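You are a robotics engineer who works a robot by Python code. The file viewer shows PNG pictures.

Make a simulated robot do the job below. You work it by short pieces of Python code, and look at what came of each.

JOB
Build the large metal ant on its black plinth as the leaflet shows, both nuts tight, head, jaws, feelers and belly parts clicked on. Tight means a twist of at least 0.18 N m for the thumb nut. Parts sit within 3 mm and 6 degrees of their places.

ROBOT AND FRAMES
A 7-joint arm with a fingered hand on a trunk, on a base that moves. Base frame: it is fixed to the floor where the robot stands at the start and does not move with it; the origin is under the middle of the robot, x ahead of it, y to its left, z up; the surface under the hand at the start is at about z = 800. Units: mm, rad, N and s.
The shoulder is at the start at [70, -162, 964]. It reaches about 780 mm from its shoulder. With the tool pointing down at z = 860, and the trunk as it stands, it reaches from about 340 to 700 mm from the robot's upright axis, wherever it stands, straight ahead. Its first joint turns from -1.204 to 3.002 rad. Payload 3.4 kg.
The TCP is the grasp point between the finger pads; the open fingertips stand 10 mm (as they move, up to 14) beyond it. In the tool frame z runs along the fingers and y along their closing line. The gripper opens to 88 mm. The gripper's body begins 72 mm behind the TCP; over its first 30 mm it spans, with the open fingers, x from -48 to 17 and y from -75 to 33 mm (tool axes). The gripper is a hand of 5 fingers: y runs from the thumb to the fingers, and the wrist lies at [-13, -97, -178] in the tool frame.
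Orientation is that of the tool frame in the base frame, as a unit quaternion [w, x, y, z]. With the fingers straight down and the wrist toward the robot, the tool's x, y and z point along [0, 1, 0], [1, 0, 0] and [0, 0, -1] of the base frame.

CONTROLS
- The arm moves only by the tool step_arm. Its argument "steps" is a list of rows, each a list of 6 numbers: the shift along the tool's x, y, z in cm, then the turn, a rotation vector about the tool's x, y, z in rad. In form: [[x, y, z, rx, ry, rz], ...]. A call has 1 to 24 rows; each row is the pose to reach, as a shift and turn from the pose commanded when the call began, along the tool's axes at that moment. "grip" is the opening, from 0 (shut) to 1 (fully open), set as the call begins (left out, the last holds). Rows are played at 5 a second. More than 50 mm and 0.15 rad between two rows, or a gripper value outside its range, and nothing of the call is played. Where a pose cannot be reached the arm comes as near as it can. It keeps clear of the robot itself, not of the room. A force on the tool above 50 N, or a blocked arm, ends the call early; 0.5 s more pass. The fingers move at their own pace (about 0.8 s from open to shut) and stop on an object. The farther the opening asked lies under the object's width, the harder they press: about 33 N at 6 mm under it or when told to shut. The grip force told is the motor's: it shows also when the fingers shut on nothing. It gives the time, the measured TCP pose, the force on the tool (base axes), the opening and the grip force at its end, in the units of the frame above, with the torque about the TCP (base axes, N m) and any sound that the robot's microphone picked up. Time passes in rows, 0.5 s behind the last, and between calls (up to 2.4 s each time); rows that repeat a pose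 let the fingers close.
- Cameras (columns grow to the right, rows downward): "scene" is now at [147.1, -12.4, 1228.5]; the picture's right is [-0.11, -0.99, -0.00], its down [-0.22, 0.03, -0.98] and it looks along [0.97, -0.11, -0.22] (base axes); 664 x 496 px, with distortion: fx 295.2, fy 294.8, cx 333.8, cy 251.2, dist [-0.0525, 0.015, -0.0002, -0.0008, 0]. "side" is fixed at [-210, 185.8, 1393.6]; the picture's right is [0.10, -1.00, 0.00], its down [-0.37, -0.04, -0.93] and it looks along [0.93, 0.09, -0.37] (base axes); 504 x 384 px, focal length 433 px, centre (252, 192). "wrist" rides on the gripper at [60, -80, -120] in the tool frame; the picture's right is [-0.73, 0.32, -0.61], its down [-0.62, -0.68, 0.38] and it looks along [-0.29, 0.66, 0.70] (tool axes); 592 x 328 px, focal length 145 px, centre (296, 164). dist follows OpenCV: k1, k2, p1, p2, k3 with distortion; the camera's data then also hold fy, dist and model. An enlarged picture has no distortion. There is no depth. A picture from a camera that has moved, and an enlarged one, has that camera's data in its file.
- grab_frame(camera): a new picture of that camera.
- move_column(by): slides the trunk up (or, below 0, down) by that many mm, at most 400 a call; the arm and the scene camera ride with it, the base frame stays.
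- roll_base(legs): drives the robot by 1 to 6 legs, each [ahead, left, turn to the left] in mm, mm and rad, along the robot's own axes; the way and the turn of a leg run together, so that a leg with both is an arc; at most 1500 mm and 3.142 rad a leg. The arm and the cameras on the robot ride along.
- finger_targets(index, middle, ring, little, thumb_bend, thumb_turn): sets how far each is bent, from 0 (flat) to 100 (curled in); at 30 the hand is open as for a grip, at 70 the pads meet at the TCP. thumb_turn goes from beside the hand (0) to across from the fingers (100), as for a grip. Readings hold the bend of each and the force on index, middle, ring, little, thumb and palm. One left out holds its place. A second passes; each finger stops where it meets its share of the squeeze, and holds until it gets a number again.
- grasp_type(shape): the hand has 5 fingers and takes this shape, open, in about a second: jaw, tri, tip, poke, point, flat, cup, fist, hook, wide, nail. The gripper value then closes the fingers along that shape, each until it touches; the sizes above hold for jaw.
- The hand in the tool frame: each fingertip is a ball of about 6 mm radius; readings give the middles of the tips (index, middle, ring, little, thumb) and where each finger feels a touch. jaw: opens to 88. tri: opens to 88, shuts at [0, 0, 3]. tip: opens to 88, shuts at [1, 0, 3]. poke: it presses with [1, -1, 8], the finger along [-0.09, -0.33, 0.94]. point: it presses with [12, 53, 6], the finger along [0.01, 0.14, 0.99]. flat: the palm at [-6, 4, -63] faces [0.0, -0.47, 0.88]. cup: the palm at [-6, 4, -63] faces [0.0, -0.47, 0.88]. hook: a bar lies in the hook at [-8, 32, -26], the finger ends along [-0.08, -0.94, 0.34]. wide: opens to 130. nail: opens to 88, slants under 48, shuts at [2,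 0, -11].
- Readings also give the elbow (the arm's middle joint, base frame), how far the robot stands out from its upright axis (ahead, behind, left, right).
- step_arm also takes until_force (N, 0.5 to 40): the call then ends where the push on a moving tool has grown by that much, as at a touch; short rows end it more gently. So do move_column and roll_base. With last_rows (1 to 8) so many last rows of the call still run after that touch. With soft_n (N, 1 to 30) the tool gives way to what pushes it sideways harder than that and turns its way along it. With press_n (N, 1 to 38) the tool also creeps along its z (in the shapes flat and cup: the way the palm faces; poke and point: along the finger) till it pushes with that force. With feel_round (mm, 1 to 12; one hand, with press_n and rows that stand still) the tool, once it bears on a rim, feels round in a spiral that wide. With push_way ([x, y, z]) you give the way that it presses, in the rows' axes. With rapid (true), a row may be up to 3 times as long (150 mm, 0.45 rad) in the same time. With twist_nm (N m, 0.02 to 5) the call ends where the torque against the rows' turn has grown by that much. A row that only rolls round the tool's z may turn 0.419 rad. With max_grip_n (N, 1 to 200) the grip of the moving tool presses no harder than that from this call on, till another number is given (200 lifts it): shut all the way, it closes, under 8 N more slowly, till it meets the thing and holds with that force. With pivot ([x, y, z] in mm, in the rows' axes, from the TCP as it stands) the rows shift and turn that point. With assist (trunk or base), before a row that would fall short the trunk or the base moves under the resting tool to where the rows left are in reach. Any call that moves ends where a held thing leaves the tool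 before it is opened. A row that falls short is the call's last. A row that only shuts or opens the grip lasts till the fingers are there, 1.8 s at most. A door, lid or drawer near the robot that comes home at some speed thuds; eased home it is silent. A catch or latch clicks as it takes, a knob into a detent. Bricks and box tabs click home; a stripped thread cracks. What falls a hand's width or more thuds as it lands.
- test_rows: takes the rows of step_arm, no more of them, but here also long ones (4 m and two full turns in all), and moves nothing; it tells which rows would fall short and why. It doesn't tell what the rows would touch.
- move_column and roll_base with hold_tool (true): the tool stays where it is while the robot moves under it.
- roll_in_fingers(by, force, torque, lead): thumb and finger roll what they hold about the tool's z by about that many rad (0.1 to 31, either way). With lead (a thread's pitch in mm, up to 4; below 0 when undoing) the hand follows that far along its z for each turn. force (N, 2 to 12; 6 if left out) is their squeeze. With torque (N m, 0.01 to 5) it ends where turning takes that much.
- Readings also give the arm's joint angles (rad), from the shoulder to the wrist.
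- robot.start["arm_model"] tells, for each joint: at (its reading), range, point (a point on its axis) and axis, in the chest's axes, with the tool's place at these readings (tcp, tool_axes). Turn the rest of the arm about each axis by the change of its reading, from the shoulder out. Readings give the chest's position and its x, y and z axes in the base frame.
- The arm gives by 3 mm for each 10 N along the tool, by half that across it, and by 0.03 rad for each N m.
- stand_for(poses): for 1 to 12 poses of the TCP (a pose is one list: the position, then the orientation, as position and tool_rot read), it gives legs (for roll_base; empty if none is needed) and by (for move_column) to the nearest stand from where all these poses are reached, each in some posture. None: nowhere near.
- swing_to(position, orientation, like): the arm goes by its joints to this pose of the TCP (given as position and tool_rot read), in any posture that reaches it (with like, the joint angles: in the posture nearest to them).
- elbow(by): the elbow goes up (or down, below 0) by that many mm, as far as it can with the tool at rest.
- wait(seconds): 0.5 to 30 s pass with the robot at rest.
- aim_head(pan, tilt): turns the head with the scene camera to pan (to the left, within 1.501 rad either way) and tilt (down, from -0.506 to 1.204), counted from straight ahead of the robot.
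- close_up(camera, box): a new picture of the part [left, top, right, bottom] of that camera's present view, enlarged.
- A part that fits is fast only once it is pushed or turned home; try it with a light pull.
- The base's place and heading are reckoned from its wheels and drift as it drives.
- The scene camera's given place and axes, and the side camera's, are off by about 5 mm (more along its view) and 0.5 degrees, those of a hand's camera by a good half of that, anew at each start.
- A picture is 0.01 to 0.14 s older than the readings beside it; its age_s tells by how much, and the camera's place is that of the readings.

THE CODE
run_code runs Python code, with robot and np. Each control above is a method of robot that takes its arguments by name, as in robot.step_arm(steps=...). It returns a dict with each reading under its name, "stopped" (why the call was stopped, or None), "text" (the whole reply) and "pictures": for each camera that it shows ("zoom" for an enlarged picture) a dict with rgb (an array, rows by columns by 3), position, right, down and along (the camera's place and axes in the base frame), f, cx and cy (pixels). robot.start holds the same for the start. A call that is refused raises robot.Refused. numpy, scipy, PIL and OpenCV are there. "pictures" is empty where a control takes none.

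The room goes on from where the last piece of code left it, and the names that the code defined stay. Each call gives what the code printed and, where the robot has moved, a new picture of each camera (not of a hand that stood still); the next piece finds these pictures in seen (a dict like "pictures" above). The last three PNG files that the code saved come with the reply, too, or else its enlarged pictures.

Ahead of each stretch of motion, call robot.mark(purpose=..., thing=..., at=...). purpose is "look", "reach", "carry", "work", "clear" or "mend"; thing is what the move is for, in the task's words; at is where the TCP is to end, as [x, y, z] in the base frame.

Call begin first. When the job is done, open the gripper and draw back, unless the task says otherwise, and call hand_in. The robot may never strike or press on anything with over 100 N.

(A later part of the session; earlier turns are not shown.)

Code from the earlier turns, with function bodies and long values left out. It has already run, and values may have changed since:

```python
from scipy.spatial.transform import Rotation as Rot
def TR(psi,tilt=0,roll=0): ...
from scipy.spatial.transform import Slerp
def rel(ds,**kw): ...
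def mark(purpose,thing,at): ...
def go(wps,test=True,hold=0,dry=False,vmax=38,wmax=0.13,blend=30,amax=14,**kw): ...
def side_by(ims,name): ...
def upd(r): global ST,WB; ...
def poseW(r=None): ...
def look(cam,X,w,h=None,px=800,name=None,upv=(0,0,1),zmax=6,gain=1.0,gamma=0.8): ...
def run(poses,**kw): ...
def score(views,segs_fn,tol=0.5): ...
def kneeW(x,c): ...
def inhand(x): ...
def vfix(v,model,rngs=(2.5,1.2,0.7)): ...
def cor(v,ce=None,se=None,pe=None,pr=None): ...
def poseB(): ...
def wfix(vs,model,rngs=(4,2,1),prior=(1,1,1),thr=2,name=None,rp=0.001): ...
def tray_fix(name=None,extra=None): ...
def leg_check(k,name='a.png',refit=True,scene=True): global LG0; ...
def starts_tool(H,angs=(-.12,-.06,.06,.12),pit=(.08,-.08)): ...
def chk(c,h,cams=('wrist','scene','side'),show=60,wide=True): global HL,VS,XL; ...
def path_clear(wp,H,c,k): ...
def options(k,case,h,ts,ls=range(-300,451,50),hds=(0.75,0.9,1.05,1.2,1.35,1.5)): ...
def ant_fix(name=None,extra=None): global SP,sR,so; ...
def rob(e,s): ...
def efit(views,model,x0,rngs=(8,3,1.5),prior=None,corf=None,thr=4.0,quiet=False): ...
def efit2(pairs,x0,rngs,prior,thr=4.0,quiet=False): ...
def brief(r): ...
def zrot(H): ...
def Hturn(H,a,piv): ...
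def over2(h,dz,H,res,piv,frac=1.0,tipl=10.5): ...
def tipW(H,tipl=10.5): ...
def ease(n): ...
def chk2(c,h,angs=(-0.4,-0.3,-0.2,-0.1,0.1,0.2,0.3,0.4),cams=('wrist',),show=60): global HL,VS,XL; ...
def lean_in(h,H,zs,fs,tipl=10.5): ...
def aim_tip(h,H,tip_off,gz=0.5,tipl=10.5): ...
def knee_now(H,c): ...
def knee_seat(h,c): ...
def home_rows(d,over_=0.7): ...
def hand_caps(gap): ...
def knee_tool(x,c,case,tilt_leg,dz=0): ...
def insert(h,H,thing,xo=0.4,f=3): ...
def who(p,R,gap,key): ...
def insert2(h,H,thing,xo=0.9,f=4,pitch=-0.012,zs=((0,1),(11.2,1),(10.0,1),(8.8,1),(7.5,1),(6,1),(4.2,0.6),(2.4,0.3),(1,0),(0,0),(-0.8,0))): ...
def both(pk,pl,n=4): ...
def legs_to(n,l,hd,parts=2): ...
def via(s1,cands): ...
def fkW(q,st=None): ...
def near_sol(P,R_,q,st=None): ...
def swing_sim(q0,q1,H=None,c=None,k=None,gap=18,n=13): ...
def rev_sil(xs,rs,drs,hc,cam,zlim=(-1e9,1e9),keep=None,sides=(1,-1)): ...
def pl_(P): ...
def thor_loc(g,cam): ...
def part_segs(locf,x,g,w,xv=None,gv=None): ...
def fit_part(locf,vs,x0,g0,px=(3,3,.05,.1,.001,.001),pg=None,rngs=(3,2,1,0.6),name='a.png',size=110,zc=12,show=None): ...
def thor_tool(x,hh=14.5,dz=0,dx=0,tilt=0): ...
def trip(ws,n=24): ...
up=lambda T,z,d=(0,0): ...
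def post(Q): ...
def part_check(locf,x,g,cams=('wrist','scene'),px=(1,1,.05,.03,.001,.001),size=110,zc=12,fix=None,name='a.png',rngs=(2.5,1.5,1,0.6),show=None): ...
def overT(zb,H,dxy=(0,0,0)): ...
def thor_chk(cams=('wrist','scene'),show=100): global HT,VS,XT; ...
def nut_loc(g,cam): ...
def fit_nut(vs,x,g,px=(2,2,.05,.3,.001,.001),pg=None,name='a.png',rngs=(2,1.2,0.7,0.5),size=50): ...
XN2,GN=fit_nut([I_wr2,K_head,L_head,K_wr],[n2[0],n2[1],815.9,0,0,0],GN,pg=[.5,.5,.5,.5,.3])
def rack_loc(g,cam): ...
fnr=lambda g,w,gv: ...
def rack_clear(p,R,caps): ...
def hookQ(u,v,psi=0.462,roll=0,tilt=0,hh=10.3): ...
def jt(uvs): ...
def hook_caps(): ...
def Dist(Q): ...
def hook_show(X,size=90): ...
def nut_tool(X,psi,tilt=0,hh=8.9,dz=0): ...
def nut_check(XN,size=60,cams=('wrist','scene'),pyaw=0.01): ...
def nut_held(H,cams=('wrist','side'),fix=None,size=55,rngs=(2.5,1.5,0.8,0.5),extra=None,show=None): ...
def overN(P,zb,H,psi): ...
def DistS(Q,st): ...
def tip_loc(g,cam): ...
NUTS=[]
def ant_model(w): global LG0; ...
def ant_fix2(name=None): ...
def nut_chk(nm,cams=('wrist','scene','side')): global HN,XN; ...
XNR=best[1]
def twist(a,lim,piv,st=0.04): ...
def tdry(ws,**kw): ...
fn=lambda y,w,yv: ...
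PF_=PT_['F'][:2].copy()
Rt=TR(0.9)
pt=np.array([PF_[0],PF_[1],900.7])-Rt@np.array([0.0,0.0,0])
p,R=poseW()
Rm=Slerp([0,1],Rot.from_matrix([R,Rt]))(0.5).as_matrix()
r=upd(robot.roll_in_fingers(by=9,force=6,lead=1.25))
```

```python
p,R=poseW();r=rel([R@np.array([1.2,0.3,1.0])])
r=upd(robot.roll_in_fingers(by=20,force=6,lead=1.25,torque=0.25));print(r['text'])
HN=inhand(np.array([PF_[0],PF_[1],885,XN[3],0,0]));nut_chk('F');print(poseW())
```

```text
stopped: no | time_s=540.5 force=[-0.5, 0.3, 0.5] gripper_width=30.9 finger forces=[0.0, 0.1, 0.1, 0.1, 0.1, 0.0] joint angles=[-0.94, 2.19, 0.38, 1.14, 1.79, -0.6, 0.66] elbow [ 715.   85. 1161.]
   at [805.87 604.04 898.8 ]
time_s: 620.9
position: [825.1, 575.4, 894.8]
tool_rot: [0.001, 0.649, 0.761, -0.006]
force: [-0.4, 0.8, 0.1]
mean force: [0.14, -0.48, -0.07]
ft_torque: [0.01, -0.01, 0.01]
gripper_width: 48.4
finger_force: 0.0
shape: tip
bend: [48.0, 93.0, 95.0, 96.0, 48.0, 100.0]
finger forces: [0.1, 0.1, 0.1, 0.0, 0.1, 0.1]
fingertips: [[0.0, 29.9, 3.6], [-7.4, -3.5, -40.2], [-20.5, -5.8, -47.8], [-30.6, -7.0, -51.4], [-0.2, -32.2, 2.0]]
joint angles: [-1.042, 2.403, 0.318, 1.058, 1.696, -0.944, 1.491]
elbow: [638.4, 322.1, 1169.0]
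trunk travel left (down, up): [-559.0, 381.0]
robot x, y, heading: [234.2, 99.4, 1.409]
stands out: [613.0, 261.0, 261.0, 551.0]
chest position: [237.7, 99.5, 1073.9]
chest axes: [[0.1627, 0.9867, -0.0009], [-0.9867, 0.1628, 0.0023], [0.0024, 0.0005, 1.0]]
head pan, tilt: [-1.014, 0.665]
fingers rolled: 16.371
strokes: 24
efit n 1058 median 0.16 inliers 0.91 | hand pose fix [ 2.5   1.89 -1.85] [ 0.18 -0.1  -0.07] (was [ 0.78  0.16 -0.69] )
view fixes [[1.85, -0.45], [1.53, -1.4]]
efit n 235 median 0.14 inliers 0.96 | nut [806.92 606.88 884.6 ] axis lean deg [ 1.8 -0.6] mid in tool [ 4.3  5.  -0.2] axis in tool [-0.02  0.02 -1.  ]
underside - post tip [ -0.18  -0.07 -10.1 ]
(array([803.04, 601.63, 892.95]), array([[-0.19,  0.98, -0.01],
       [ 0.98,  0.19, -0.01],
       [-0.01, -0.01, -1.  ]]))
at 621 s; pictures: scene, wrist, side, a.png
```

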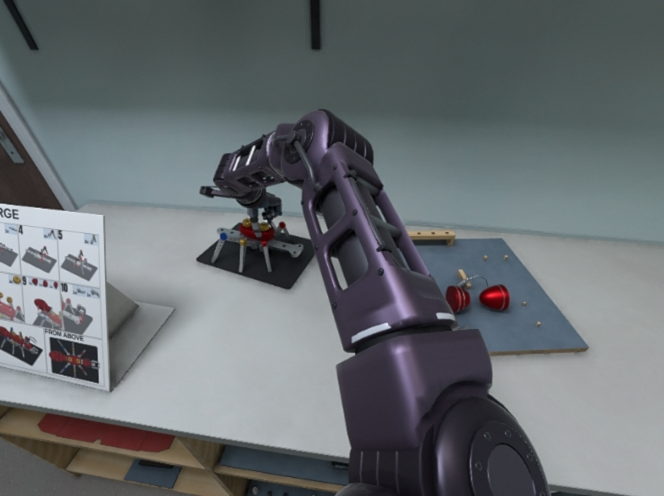

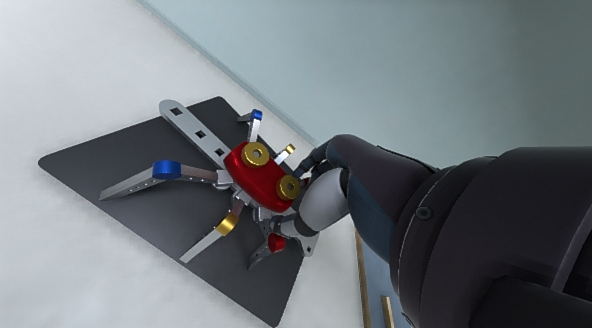

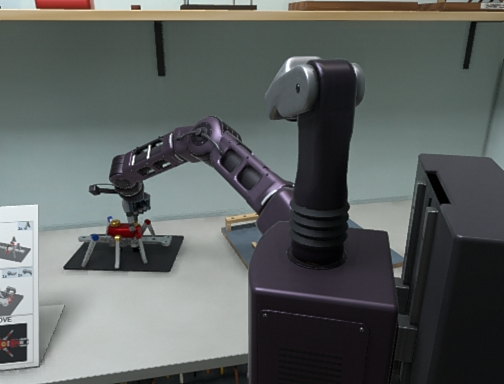

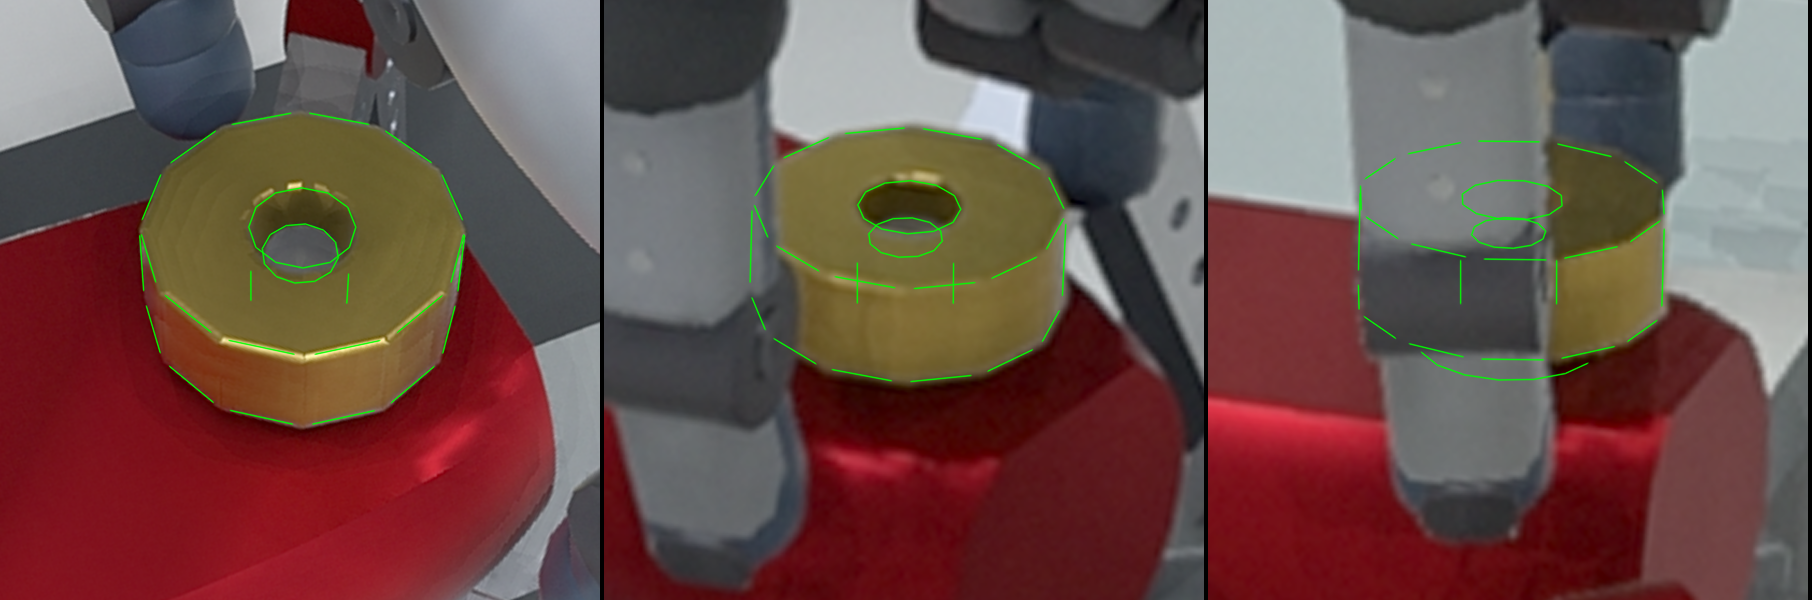

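```python
print(r['stopped'])
XNF=XN.copy();XNF[:2]=[806.95,606.9];XNF[4:]=0;XNF[2]=884.8;NUTS.append('F')
p,R=poseW();Rt=TR(0.8);pt=np.array([XNF[0],XNF[1],894.6])-Rt@np.array([-0.2,-1.3,0])
mark('reach','front thumb nut',pt)
r=go([(p+[1,1.5,10],R),(pt+[0,0,16],Rt)],blend=6)
r=upd(robot.grasp_type(shape='tri'));SHAPE='tri'
v=ant_fix2();print(poseW()[0]-pt)
r=run([(pt+[0,0,15],Rt),(pt+[0,0,11],Rt),(pt+[0,0,4],Rt),(pt,Rt)],grip=36/88)
v=ant_fix2();p,R=poseW();print('nut axis in tool',R.T@(np.array([XNF[0],XNF[1],893.5])-p),p,r['fingertips'])
X=np.array([PF_[0],PF_[1],890])
vs=[look(cm,X,90,70,px=620,gamma=0.7) for cm in ('wrist','scene','side')]
side_by([v['rgb'] for v in vs],'a.png')
```

```text
None
stopped: no | time_s=623.2 force=[0.2, -0.1, 0.7] gripper_width=48.4 finger forces=[0.0, 0.0, 0.1, 0.0, 0.0, 0.1] joint angles=[-0.95, 2.2, 0.44, 1.13, 1.7, -0.7, 0.8] elbow [ 711.   87. 1163.]
   at [805.83 606.79 911.02] off [-1.88 -1.18  0.42] deg [-0.08 -0.1   0.14]
efit n 1078 median 0.15 inliers 0.88 | hand pose fix [ 2.37  1.69 -1.18] [ 0.1  -0.03  0.01] (was [ 0.66  0.46 -0.78] )
[-0.32  0.21 16.22]
stopped: no | time_s=625.5 force=[0.3, 0.6, 1.0] gripper_width=36.5 finger forces=[0.0, 0.0, 0.0, 0.0, 0.0, 0.0] joint angles=[-0.98, 2.2, 0.43, 1.14, 1.67, -0.66, 0.84] elbow [ 715.   89. 1159.]
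   at [805.79 604.26 894.31] off [-1.93 -3.71 -0.29] deg [-0.06 -0.08  0.25]
efit n 977 median 0.14 inliers 0.88 | hand pose fix [ 1.7   1.28 -1.12] [ 0.07 -0.04 -0.11] (was [ 0.33 -0.77 -1.09] )
nut axis in tool [0.48 0.29 0.78] [807.09 606.36 894.28] [[6.8, 23.2, 2.6], [-8.3, 24.3, 3.1], [-20.5, -5.8, -47.8], [-30.4, -7.1, -51.7], [-0.3, -22.8, 1.8]]
at 625 s; pictures: scene, wrist, side, a.png
```

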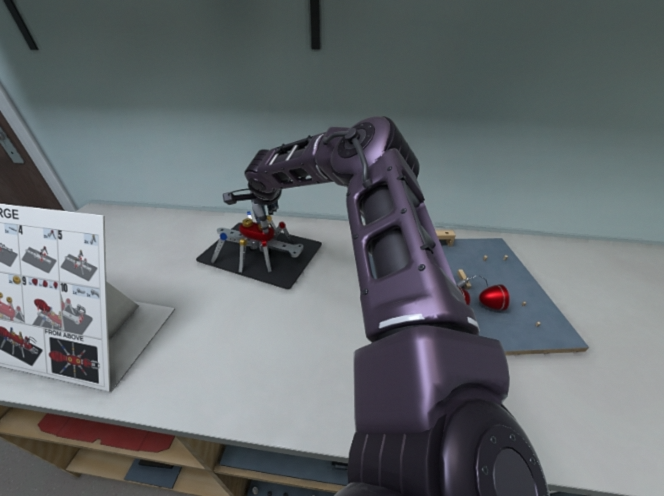

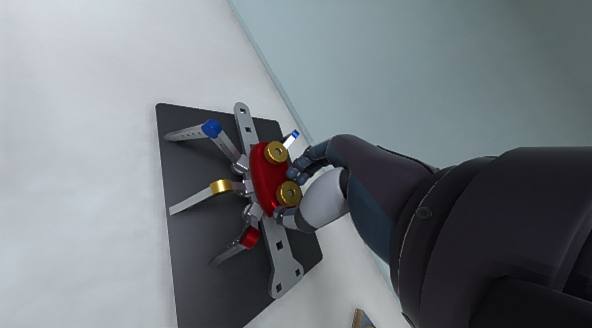

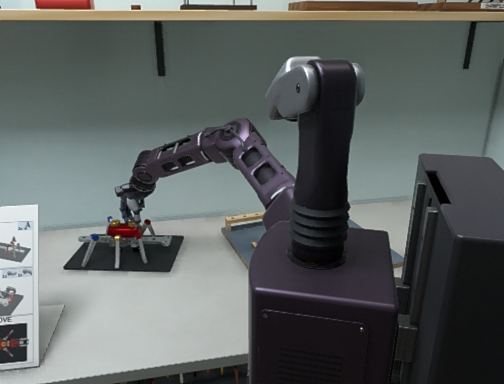

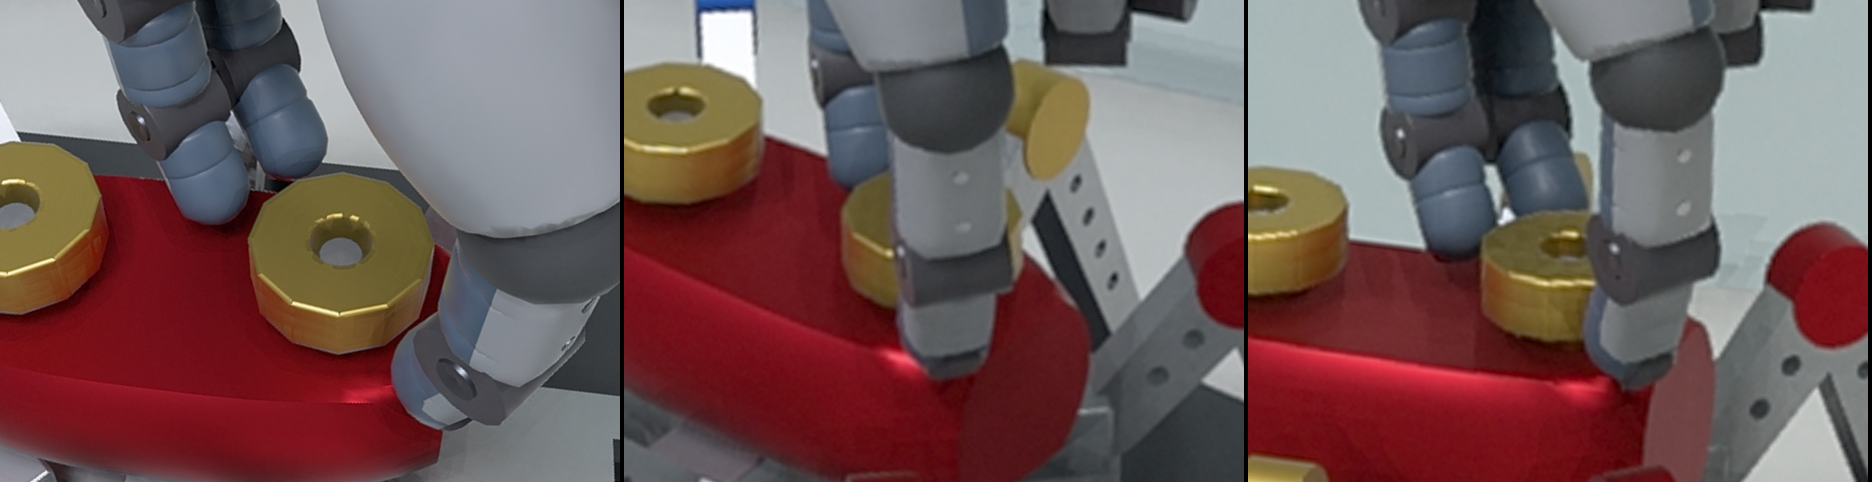

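```python
p,R=poseW();d=R@np.array([0.5,1.5,-0.4])
r=rel([d]*5,grip=0,max_grip_n=24)
print(r['fingertips'],r['ft_torque'],r.get('touch'))
v=ant_fix2();p,R=poseW();ax=R.T@(np.array([XNF[0],XNF[1],893.5])-p);print('nut axis in tool',ax,p)
mark('work','front thumb nut: tighten',p)
if min(r['finger forces'][0],r['finger forces'][1])>6 and abs(r['force'][2])<4: r=twist(0.44,0.26,[ax[0],ax[1],3])
vs=[look(cm,X,90,70,px=620,gamma=0.7) for cm in ('wrist','scene','side')]
side_by([v['rgb'] for v in vs],'a.png')
```

```text
stopped: no | time_s=627.0 force=[-0.5, 0.2, 1.0] gripper_width=15.4 finger forces=[7.4, 8.1, 0.0, 0.0, 14.8, 0.0] joint angles=[-1.0, 2.2, 0.44, 1.12, 1.69, -0.66, 0.82] elbow [ 715.   92. 1156.]
   > mean force: [0.26, 0.55, 0.33]
   > touch: [[4.9, 8.9, 3.5], [-6.0, 10.0, 4.5], -, -, [0.1, -13.7, 1.7]]
   at [807.12 607.16 894.7 ]
[[6.7, 10.6, 2.4], [-7.1, 13.2, 2.8], [-21.3, -6.2, -50.0], [-29.4, -6.9, -55.2], [0.5, -17.7, 1.6]] [0.01, 0.04, 0.05] [[4.9, 8.9, 3.5], [-6.0, 10.0, 4.5], None, None, [0.1, -13.7, 1.7]]
efit n 1006 median 0.14 inliers 0.90 | hand pose fix [ 1.53  1.69 -0.84] [ 0.11 -0.1  -0.06] (was [ 0.26 -0.23 -0.7 ] )
nut axis in tool [-0.55 -2.55  1.05] [808.33 609.12 894.56]
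stopped: no | time_s=629.7 force=[-1.1, -2.4, 0.7] gripper_width=13.0 finger forces=[13.1, 10.5, 0.1, 0.0, 25.7, 0.0] joint angles=[-1.03, 2.35, 0.35, 1.06, 1.66, -0.85, 1.33] elbow [ 705.  132. 1164.]
   > touch: [[5.4, 8.7, 3.2], [-6.6, 9.8, 2.8], -, -, [-3.5, -13.9, 2.0]]
   torque [0.04, -0.01, 0.19] about nut axis 0.186 psi 0.363 at [808.08 606.61 895.25] tips [[8.0, 11.0, 3.1], [-7.2, 12.4, 2.6], [-3.6, -16.8, 2.2]]
at 630 s; pictures: scene, wrist, side, a.png
```

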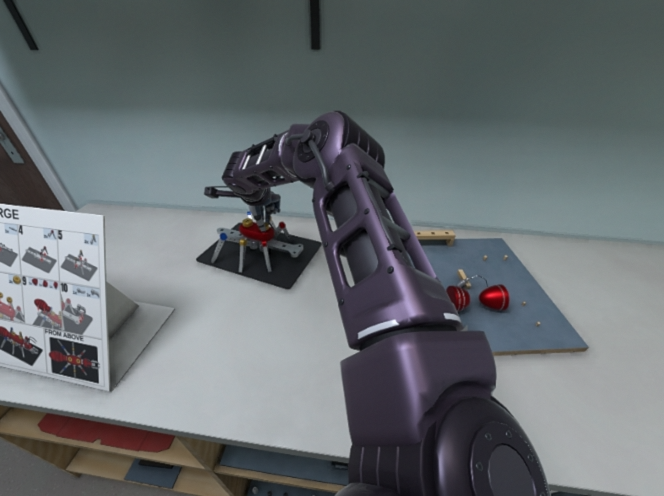

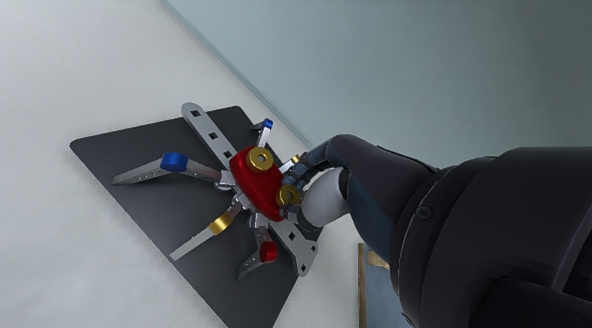

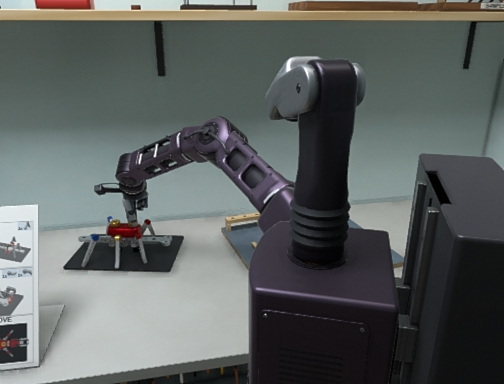

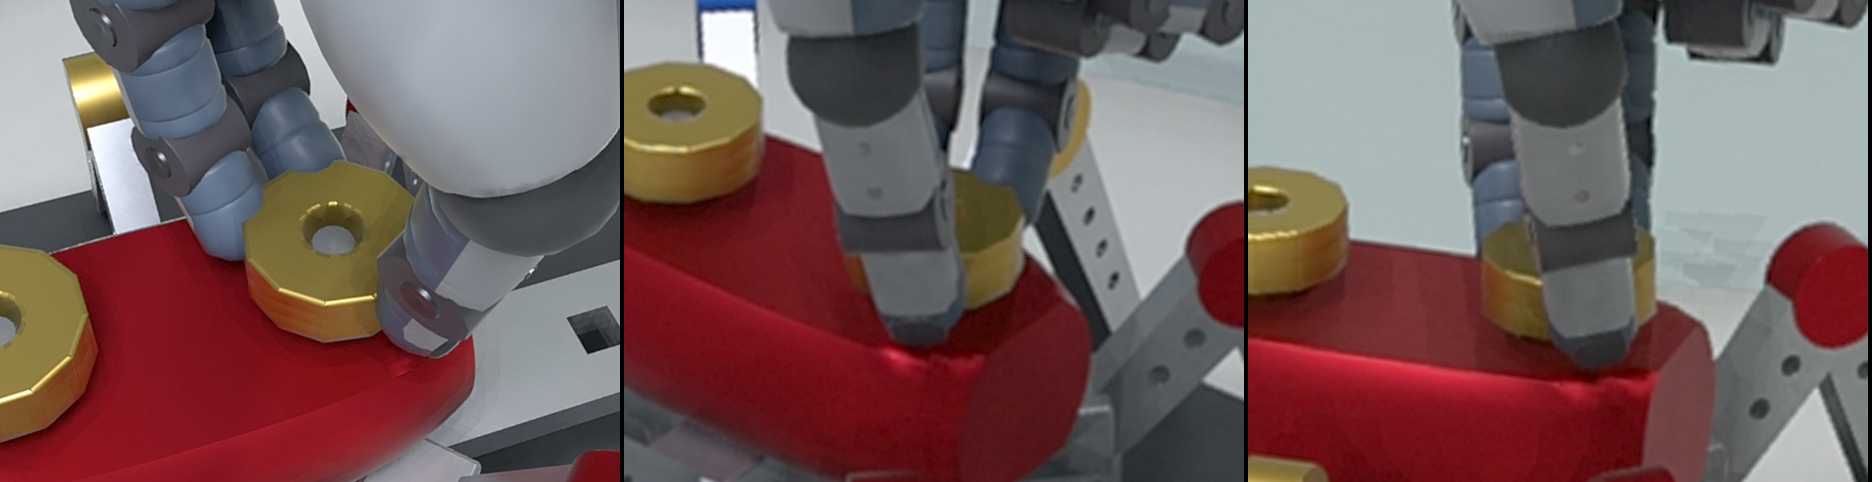

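```python
def nut_yaw(Xn):
    ant_fix2();X=Xn[:3]+[0,0,7];vs=[look('wrist',X,70,70,px=800,gamma=0.7)];fn=lambda y,w,yv:part_segs(nut_loc,y,GN,w,yv);best=None
    for a in np.arange(0,0.52,0.1):
        y=Xn.copy();y[3]=a;y=efit2([(v,fn) for v in vs],y,(1.5,0.8,0.5),(1,1,.3,.3,.01,.01),quiet=True);s=score(vs,lambda w:fn(y,w,y),0.25)
        if best is None or s>best[0]: best=(s,y)
    return round(float(np.degrees(best[1][3])%30),1),np.round(best[1][:3],1)
print('before',np.degrees(XNF[3])%30,'now',nut_yaw(XNF))
p,R=poseW();ax=R.T@(np.array([XNF[0],XNF[1],893.5])-p);print(ax)
r=twist(0.3,0.09,[ax[0],ax[1],3],st=0.03)
print('now',nut_yaw(XNF))
vs=[look(cm,X,90,70,px=620,gamma=0.7) for cm in ('wrist','scene','side')]
side_by([v['rgb'] for v in vs],'a.png')
```

```text
efit n 1085 median 0.16 inliers 0.90 | hand pose fix [ 1.53  1.03 -0.83] [ 0.01 -0.02 -0.04] (was [ 0.2  -0.3  -0.25] )
before 8.73379775235125 now (6.4, array([806.9, 606.8, 884.8]))
[-0.17 -2.65  1.17]
stopped: no | time_s=632.8 force=[-0.7, -6.2, 0.5] gripper_width=13.7 finger forces=[15.3, 7.6, 0.0, 0.0, 24.2, 0.1] joint angles=[-1.12, 2.44, 0.35, 0.93, 1.75, -1.02, 1.52] elbow [ 691.  163. 1159.]
   > touch: [[3.3, 10.4, 3.6], [-6.6, 6.9, 2.3], -, -, [0.8, -13.8, 1.8]]
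   torque [-0.01, -0.07, 0.23] about nut axis 0.214 psi 0.066 at [809.15 603.84 895.25] tips [[4.4, 12.7, 3.6], [-8.3, 10.6, 2.3], [-0.2, -18.3, 1.6]]
efit n 988 median 0.14 inliers 0.90 | hand pose fix [ 1.12  0.95 -0.32] [-0.14 -0.01  0.18] (was [ 0.58 -0.11 -0.45] )
now (21.2, array([806.9, 606.9, 885.2]))
at 633 s; pictures: scene, wrist, side, a.png
```

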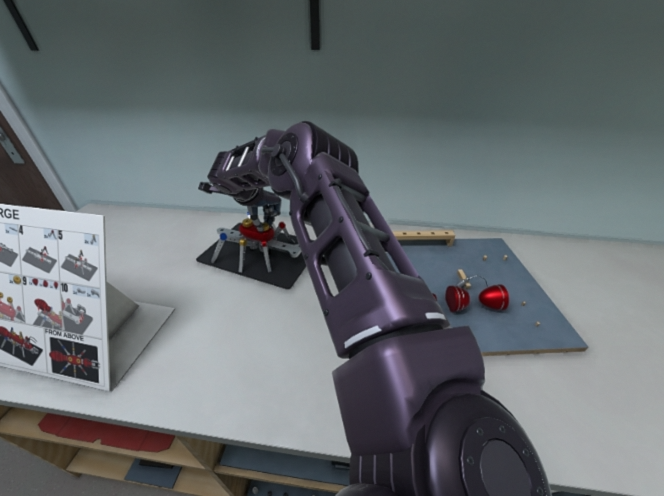

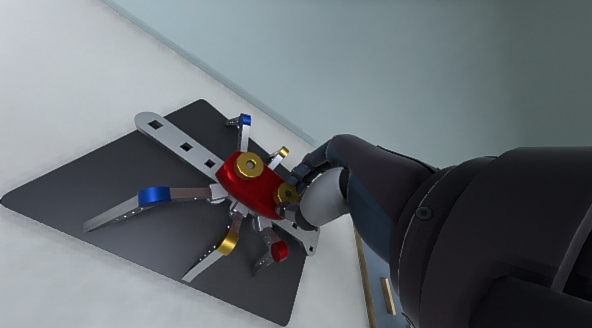

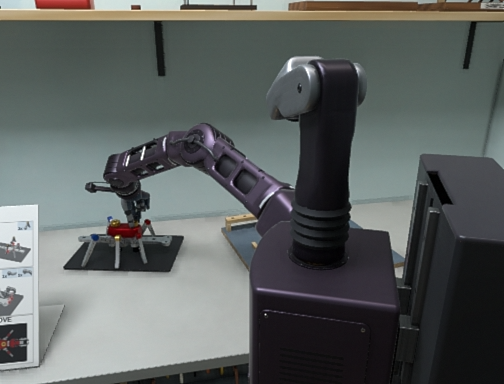

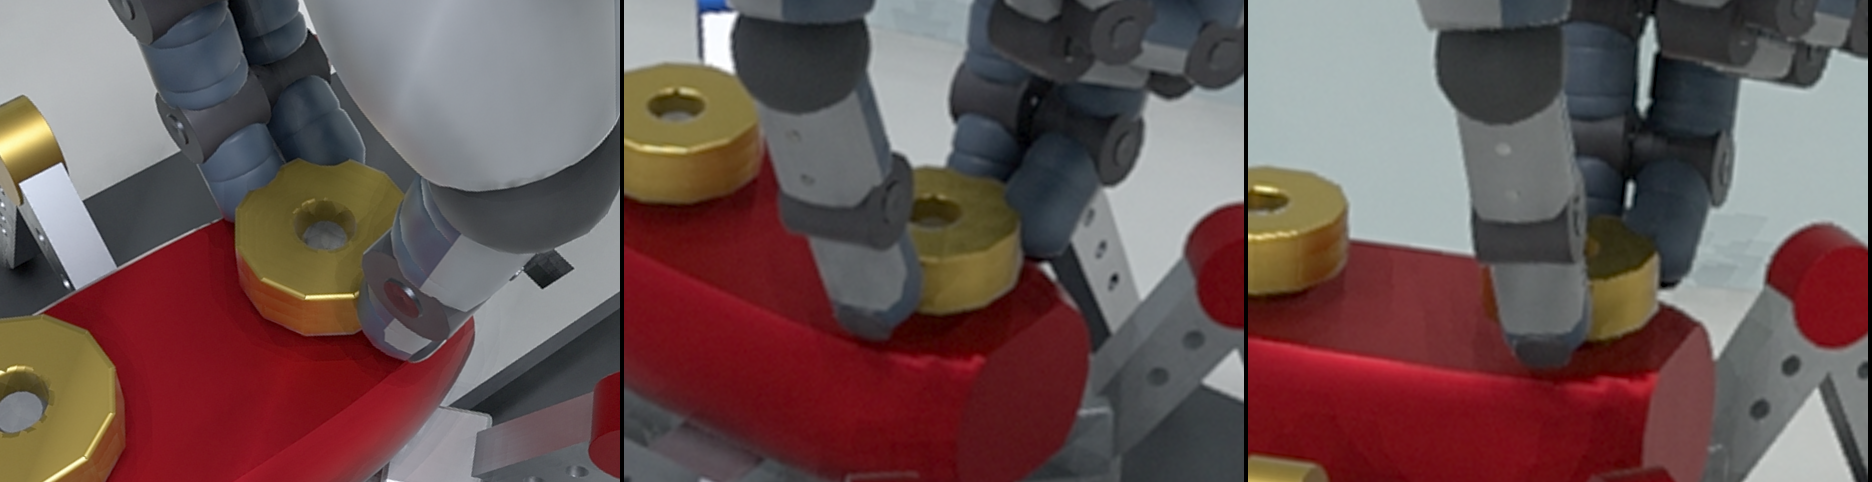

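```python
p,R=poseW();Rt=TR(0.85);pt=np.array([XNF[0],XNF[1],894.9])-Rt@np.array([-0.3,-2.0,0])
mark('work','front thumb nut: tighten',pt)
r=rel([[0,0,0]]*2,grip=35/88)
ant_fix2();r=go([(pt,Rt)],blend=2)
v=ant_fix2();p,R=poseW();ax=R.T@(np.array([XNF[0],XNF[1],893.5])-p);print('nut axis in tool',ax,p,r['fingertips'],r['ft_torque'])
d=R@np.array([ax[0]+0.3,ax[1]+2.0,0]);d[2]=894.7-p[2]
r=rel([d]*7,grip=0,max_grip_n=27)
print(r['fingertips'],r['ft_torque'],r.get('touch'))
print('now',nut_yaw(XNF));p,R=poseW();ax=R.T@(np.array([XNF[0],XNF[1],893.5])-p);print('nut axis in tool',ax,p)
if min(r['finger forces'][0],r['finger forces'][1])>6 and abs(r['force'][2])<4: r=twist(0.72,0.27,[ax[0],ax[1],3])
print('now',nut_yaw(XNF))
vs=[look(cm,X,90,70,px=620,gamma=0.7) for cm in ('wrist','scene','side')]
side_by([v['rgb'] for v in vs],'a.png')
```

```text
stopped: no | time_s=635.0 force=[0.3, -0.5, 0.1] gripper_width=35.2 finger forces=[0.0, 0.0, 0.1, 0.0, 0.1, 0.1] joint angles=[-1.11, 2.44, 0.35, 0.94, 1.74, -1.02, 1.52] elbow [ 693.  160. 1158.]
   > mean force: [-0.5, -0.67, 0.1]
   at [809.48 603.78 894.96]
efit n 1010 median 0.16 inliers 0.88 | hand pose fix [ 1.24  1.07 -0.37] [-0.1   0.05 -0.  ] (was [ 0.6  -0.08 -0.44] )
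stopped: no | time_s=637.9 force=[-0.1, 0.0, 0.4] gripper_width=35.2 finger forces=[0.1, 0.0, 0.0, 0.0, 0.1, 0.0] joint angles=[-1.01, 2.19, 0.48, 1.11, 1.7, -0.66, 0.76] elbow [ 718.   91. 1151.]
   at [806.58 611.47 894.26] off [-1.47  2.87 -0.64] deg [ 0.21 -0.2  -0.59]
efit n 1001 median 0.15 inliers 0.87 | hand pose fix [1.89 1.08 0.56] [ 0.08 -0.06  0.04] (was [ 0.76 -0.1  -0.04] )
nut axis in tool [-3.33 -4.8   1.33] [807.67 612.69 894.86] [[6.9, 24.3, 3.8], [-8.5, 23.1, 2.6], [-21.2, -6.3, -47.1], [-30.2, -6.9, -52.3], [-0.2, -25.5, 1.6]] [-0.01, 0.0, -0.02]
stopped: no | time_s=639.7 force=[0.1, 0.2, 0.7] gripper_width=14.2 finger forces=[12.6, 11.1, 0.1, 0.0, 19.7, 0.0] joint angles=[-1.0, 2.18, 0.47, 1.13, 1.68, -0.65, 0.77] elbow [ 720.   85. 1155.]
   > mean force: [-0.34, 0.11, 0.25]
   > touch: [[6.5, 9.3, 3.9], [-5.9, 8.5, 2.6], -, -, [0.5, -14.2, 1.9]]
   at [807.41 606.49 894.79]
[[9.1, 12.4, 3.6], [-7.8, 12.0, 3.0], [-20.8, -5.3, -51.8], [-30.4, -7.4, -56.1], [-2.2, -17.1, 2.1]] [0.01, 0.05, 0.04] [[6.5, 9.3, 3.9], [-5.9, 8.5, 2.6], None, None, [0.5, -14.2, 1.9]]
efit n 1016 median 0.16 inliers 0.88 | hand pose fix [ 1.39  2.06 -0.96] [ 0.01 -0.15 -0.01] (was [ 0.43  0.49 -0.51] )
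now (21.7, array([806.7, 606.4, 885. ]))
nut axis in tool [ 0.23 -1.8   0.82] [808.32 608.09 894.34]
stopped: no | time_s=645.2 force=[1.2, -0.6, -0.1] gripper_width=12.5 finger forces=[22.7, 22.5, 0.1, 0.0, 25.9, 0.1] joint angles=[-1.09, 2.42, 0.36, 0.99, 1.69, -0.99, 1.52] elbow [ 693.  152. 1162.]
   > touch: [[8.1, 9.1, 2.9], [-2.6, 11.2, 4.2], -, -, [1.3, -13.6, 2.1]]
   torque [-0.03, -0.06, 0.14] about nut axis 0.139 psi 0.127 at [806.44 605.68 894.96] tips [[9.2, 11.2, 2.6], [-4.8, 14.2, 3.9], [0.5, -15.8, 3.0]]
efit n 972 median 0.14 inliers 0.92 | hand pose fix [ 0.5   0.96 -0.74] [-0.13 -0.02  0.19] (was [-0.77 -0.28 -1.14] )
now (14.3, array([806.8, 607. , 885.3]))
at 645 s; pictures: scene, wrist, side, a.png
```

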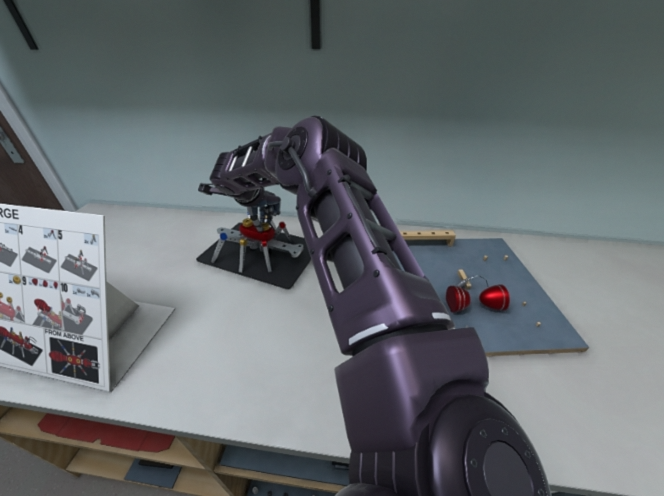

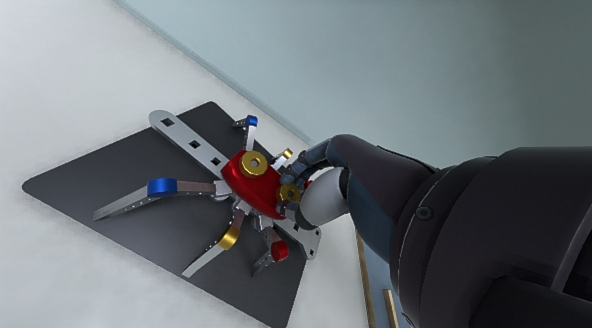

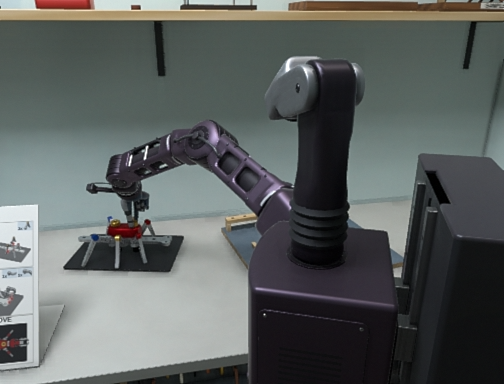

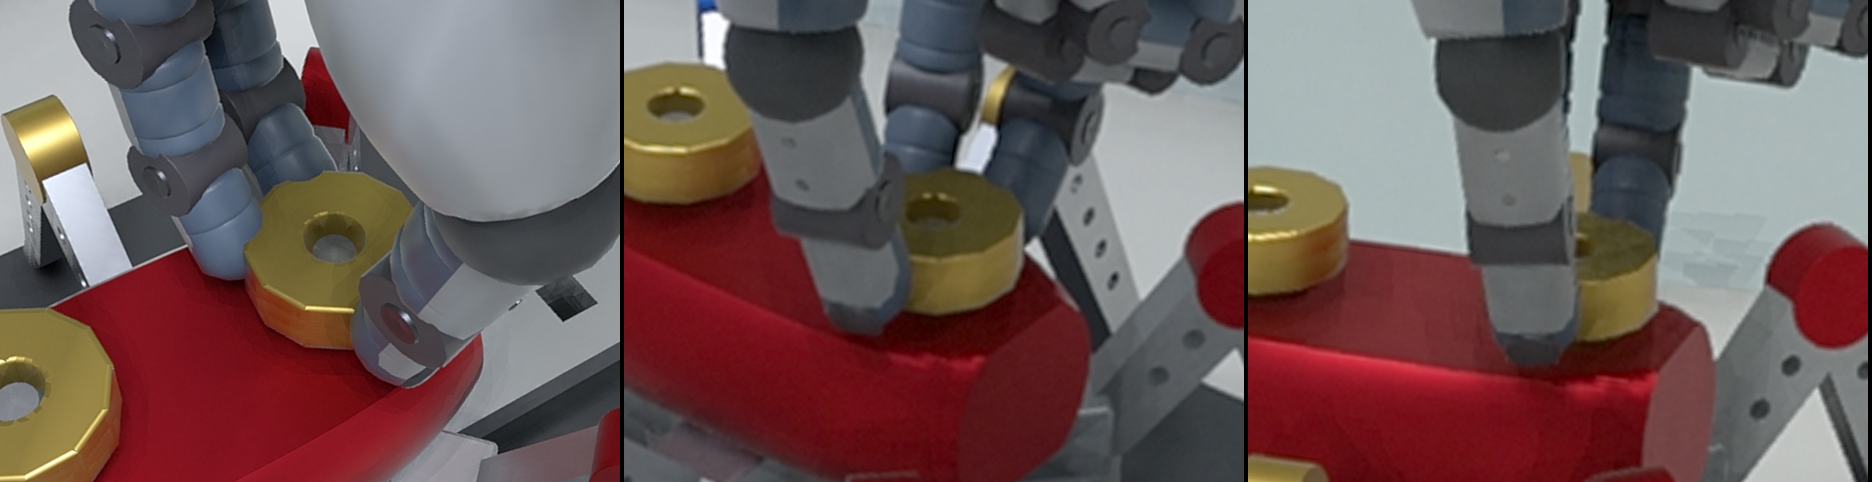

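```python
print([robot.test_rows(steps=[[0,0,0,0,0,a*(i+1)/4] for i in range(4)])['text'].split('\n')[0][:80] for a in (0.24,0.33,0.45)])
r=rel([[0,0,0]]*3,grip=0,max_grip_n=36);print(r['fingertips'],r['ft_torque'])
print('now',nut_yaw(XNF));p,R=poseW();ax=R.T@(np.array([XNF[0],XNF[1],893.5])-p);print('nut axis in tool',ax,p)
r=twist(0.24,0.16,[ax[0],ax[1],3],st=0.04)
print('now',nut_yaw(XNF))
vs=[look(cm,X,90,70,px=620,gamma=0.7) for cm in ('wrist','scene','side')]
side_by([v['rgb'] for v in vs],'a.png')
```

```text
['every row is in reach', 'would fall short: row 4 (row 4: joint 1, 2 at its end (1 is at the shoulder); sh', 'would fall short: row 3, 4 (row 3: joint 1, 2 at its end (1 is at the shoulder);']
stopped: no | time_s=645.8 force=[0.9, 2.8, -0.4] gripper_width=12.8 finger forces=[23.3, 18.6, 0.1, 0.0, 28.4, 0.1] joint angles=[-1.09, 2.42, 0.36, 0.99, 1.69, -0.99, 1.52] elbow [ 693.  152. 1162.]
   > mean force: [1.33, 1.9, 0.48]
   > touch: [[7.2, 8.3, 2.9], [-5.7, 12.2, 3.9], -, -, [-0.5, -11.6, 1.3]]
   at [805.91 606.87 894.58]
[[8.5, 10.8, 3.1], [-8.0, 13.7, 3.8], [-20.9, -3.5, -55.4], [-30.5, -3.6, -59.2], [-0.3, -14.5, 0.3]] [-0.03, -0.07, 0.21]
efit n 980 median 0.15 inliers 0.89 | hand pose fix [1.29 1.19 0.66] [ 0.01  0.04 -0.01] (was [ 0.34 -0.27 -0.02] )
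now (14.3, array([806.8, 606.8, 885.1]))
nut axis in tool [-1.47 -0.06  1.76] [806.81 608.37 895.26]
stopped: stopped in row 5: the held thing left th | time_s=647.5 force=[11.9, 2.3, -1.5] gripper_width=2.0 finger forces=[0.1, 11.1, 0.1, 0.0, 0.1, 0.1] joint angles=[-1.16, 2.46, 0.38, 0.86, 1.76, -1.09, 1.6] elbow [ 689.  169. 1150.]
   > touch: [-, [-6.5, -0.8, 2.0], -, -, -]
   torque [-0.02, -0.06, 0.05] about nut axis 0.033 psi -0.049 at [816.82 603.38 894.46] tips [[5.9, 4.3, 2.8], [-8.1, 2.1, 0.4], [12.6, 8.5, -5.8]]
efit n 1007 median 0.14 inliers 0.93 | hand pose fix [ 1.88  3.18 -0.35] [-0.12  0.05  0.15] (was [-0.27  0.27 -0.34] )
now (13.2, array([806.9, 606.9, 885. ]))
at 647 s; pictures: scene, wrist, side, a.png
```

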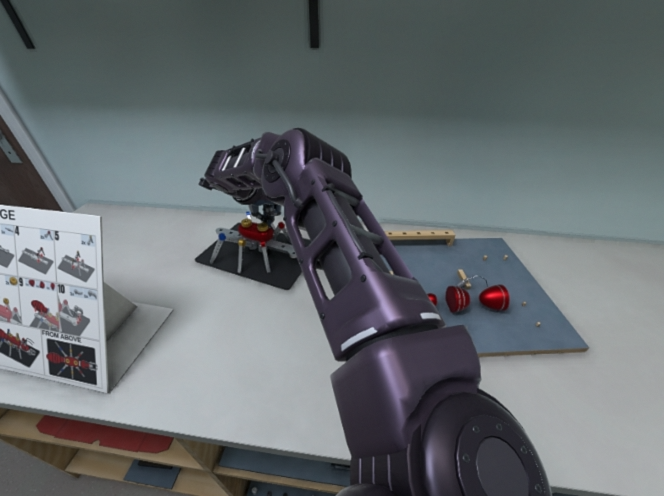

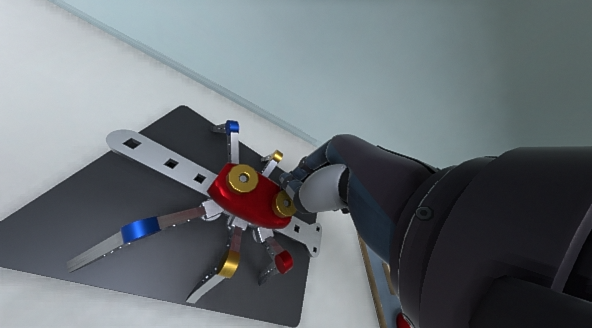

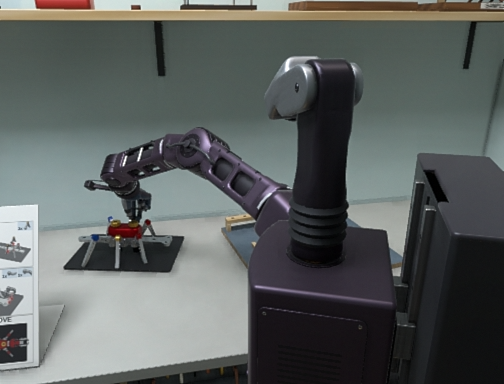

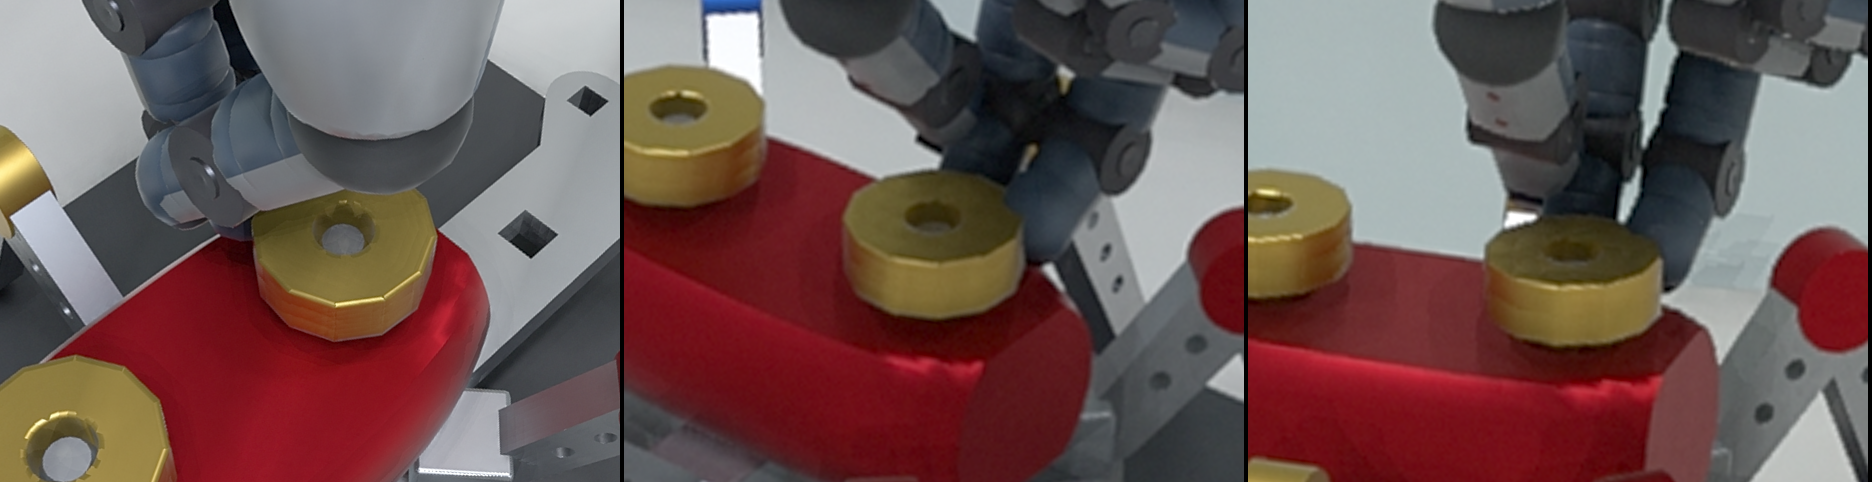

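```python
mark('clear','front thumb nut',poseW()[0]+[0,0,22])
r=upd(robot.finger_targets(index=56,middle=56));brief(r);print(r['fingertips'])
p,R=poseW();Rt=TR(0.75);pt=np.array([XNR[0],XNR[1],894.3])-Rt@np.array([-0.2,-1.8,0])
ws=[(p+[0,0,20],R),(pt+[0,0,22],Rt)]
print(tdry(ws,blend=8),trip(ws+[(pt,Rt),(pt,TR(0.3))]))
X=np.array([PF_[0],PF_[1]+24,870]);vs=[look(cm,X,300,200,px=1100,gamma=0.7) for cm in ('scene','side')]
print([vfix(v,ant_model).tolist() for v in vs])
side_by([v['rgb'] for v in vs],'a.png')
```

```text
stopped: no | time_s=648.7 force=[-0.1, -0.5, -0.8] gripper_width=4.5 finger forces=[0.1, 0.1, 0.0, 0.1, 0.0, 0.0] joint angles=[-1.15, 2.46, 0.38, 0.87, 1.76, -1.09, 1.6] elbow [ 691.  170. 1151.]
   > mean force: [2.92, 0.09, -0.34]
[[3.7, 25.9, 4.4], [-9.0, 21.7, 3.5], [-20.9, -3.5, -55.4], [-30.5, -3.6, -59.2], [7.5, 22.6, -14.9]]
(9, 'every row is in reach') would fall short: row 4 (row 4: joint 1, 2 at its end (1 is at the shoulder); short by 1.0 mm and 0.401 rad; another posture of the arm reaches the la
[[2.53, -0.09], [2.21, -1.99]]
at 649 s; pictures: scene, wrist, side, a.png
```

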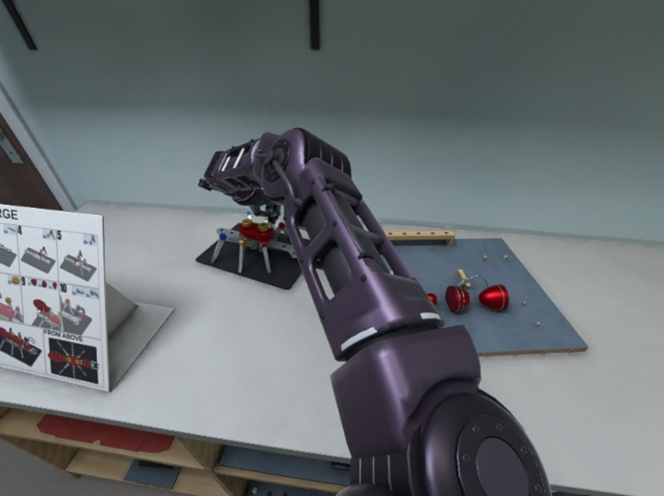

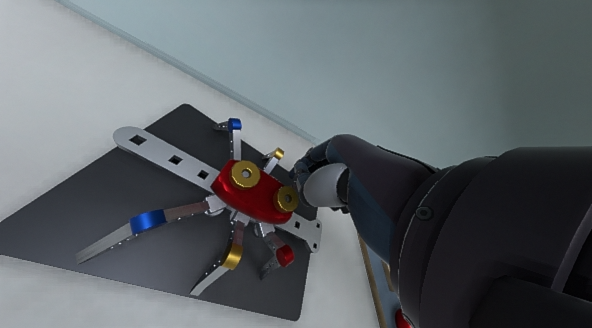

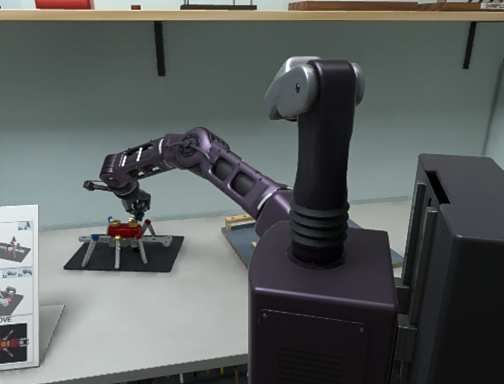

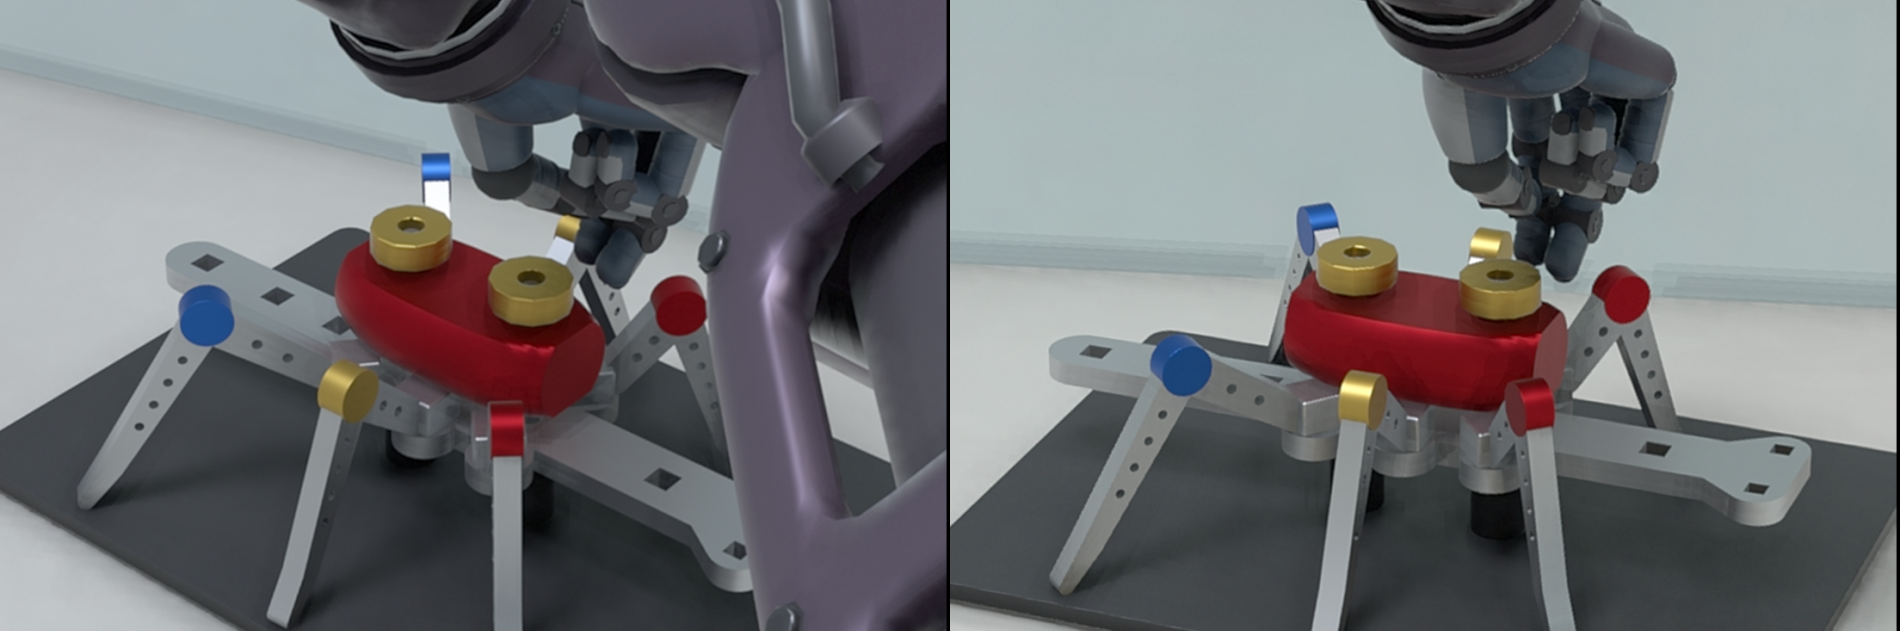

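```python
for a,b in [(1.1,0.7),(1.3,0.9),(1.45,1.0)]:
    Rt=TR(a);pt=np.array([XNR[0],XNR[1],894.3])-Rt@np.array([-0.2,-1.8,0]);ws=[(p+[0,0,20],R),(pt+[0,0,22],Rt)]
    print(a,b,tdry(ws,blend=8),trip(ws+[(pt,Rt),(pt,TR((a+b)/2)),(pt,TR(b))]))
```

```text
1.1 0.7 (12, 'every row is in reach') would fall short: row 3 (row 3: joint 1, 5 at its end (1 is at the shoulder); short by 11.0 mm and 0.0 rad; another posture of the arm reaches the las
1.3 0.9 (14, 'would fall short: row 13, 14 (row 13: joint 1, 5 at its end (1 is at the shoulder); short by 3.0 mm and 0.035 rad; another posture') would fall short: row 2, 3, 4 (row 2: joint 1, 5 at its end (1 is at the shoulder); short by 4.0 mm and 0.087 rad; another posture of the arm reaches 
1.45 1.0 (15, 'would fall short: row 13, 14, 15 (row 13: joint 1, 5 at its end (1 is at the shoulder); short by 4.0 mm and 0.087 rad; no clear po') would fall short: row 2, 3, 4, 5 (row 2: joint 1, 5 at its end (1 is at the shoulder); short by 7.0 mm and 0.175 rad; another posture of the arm reach
at 649 s; pictures: scene, wrist, side
```

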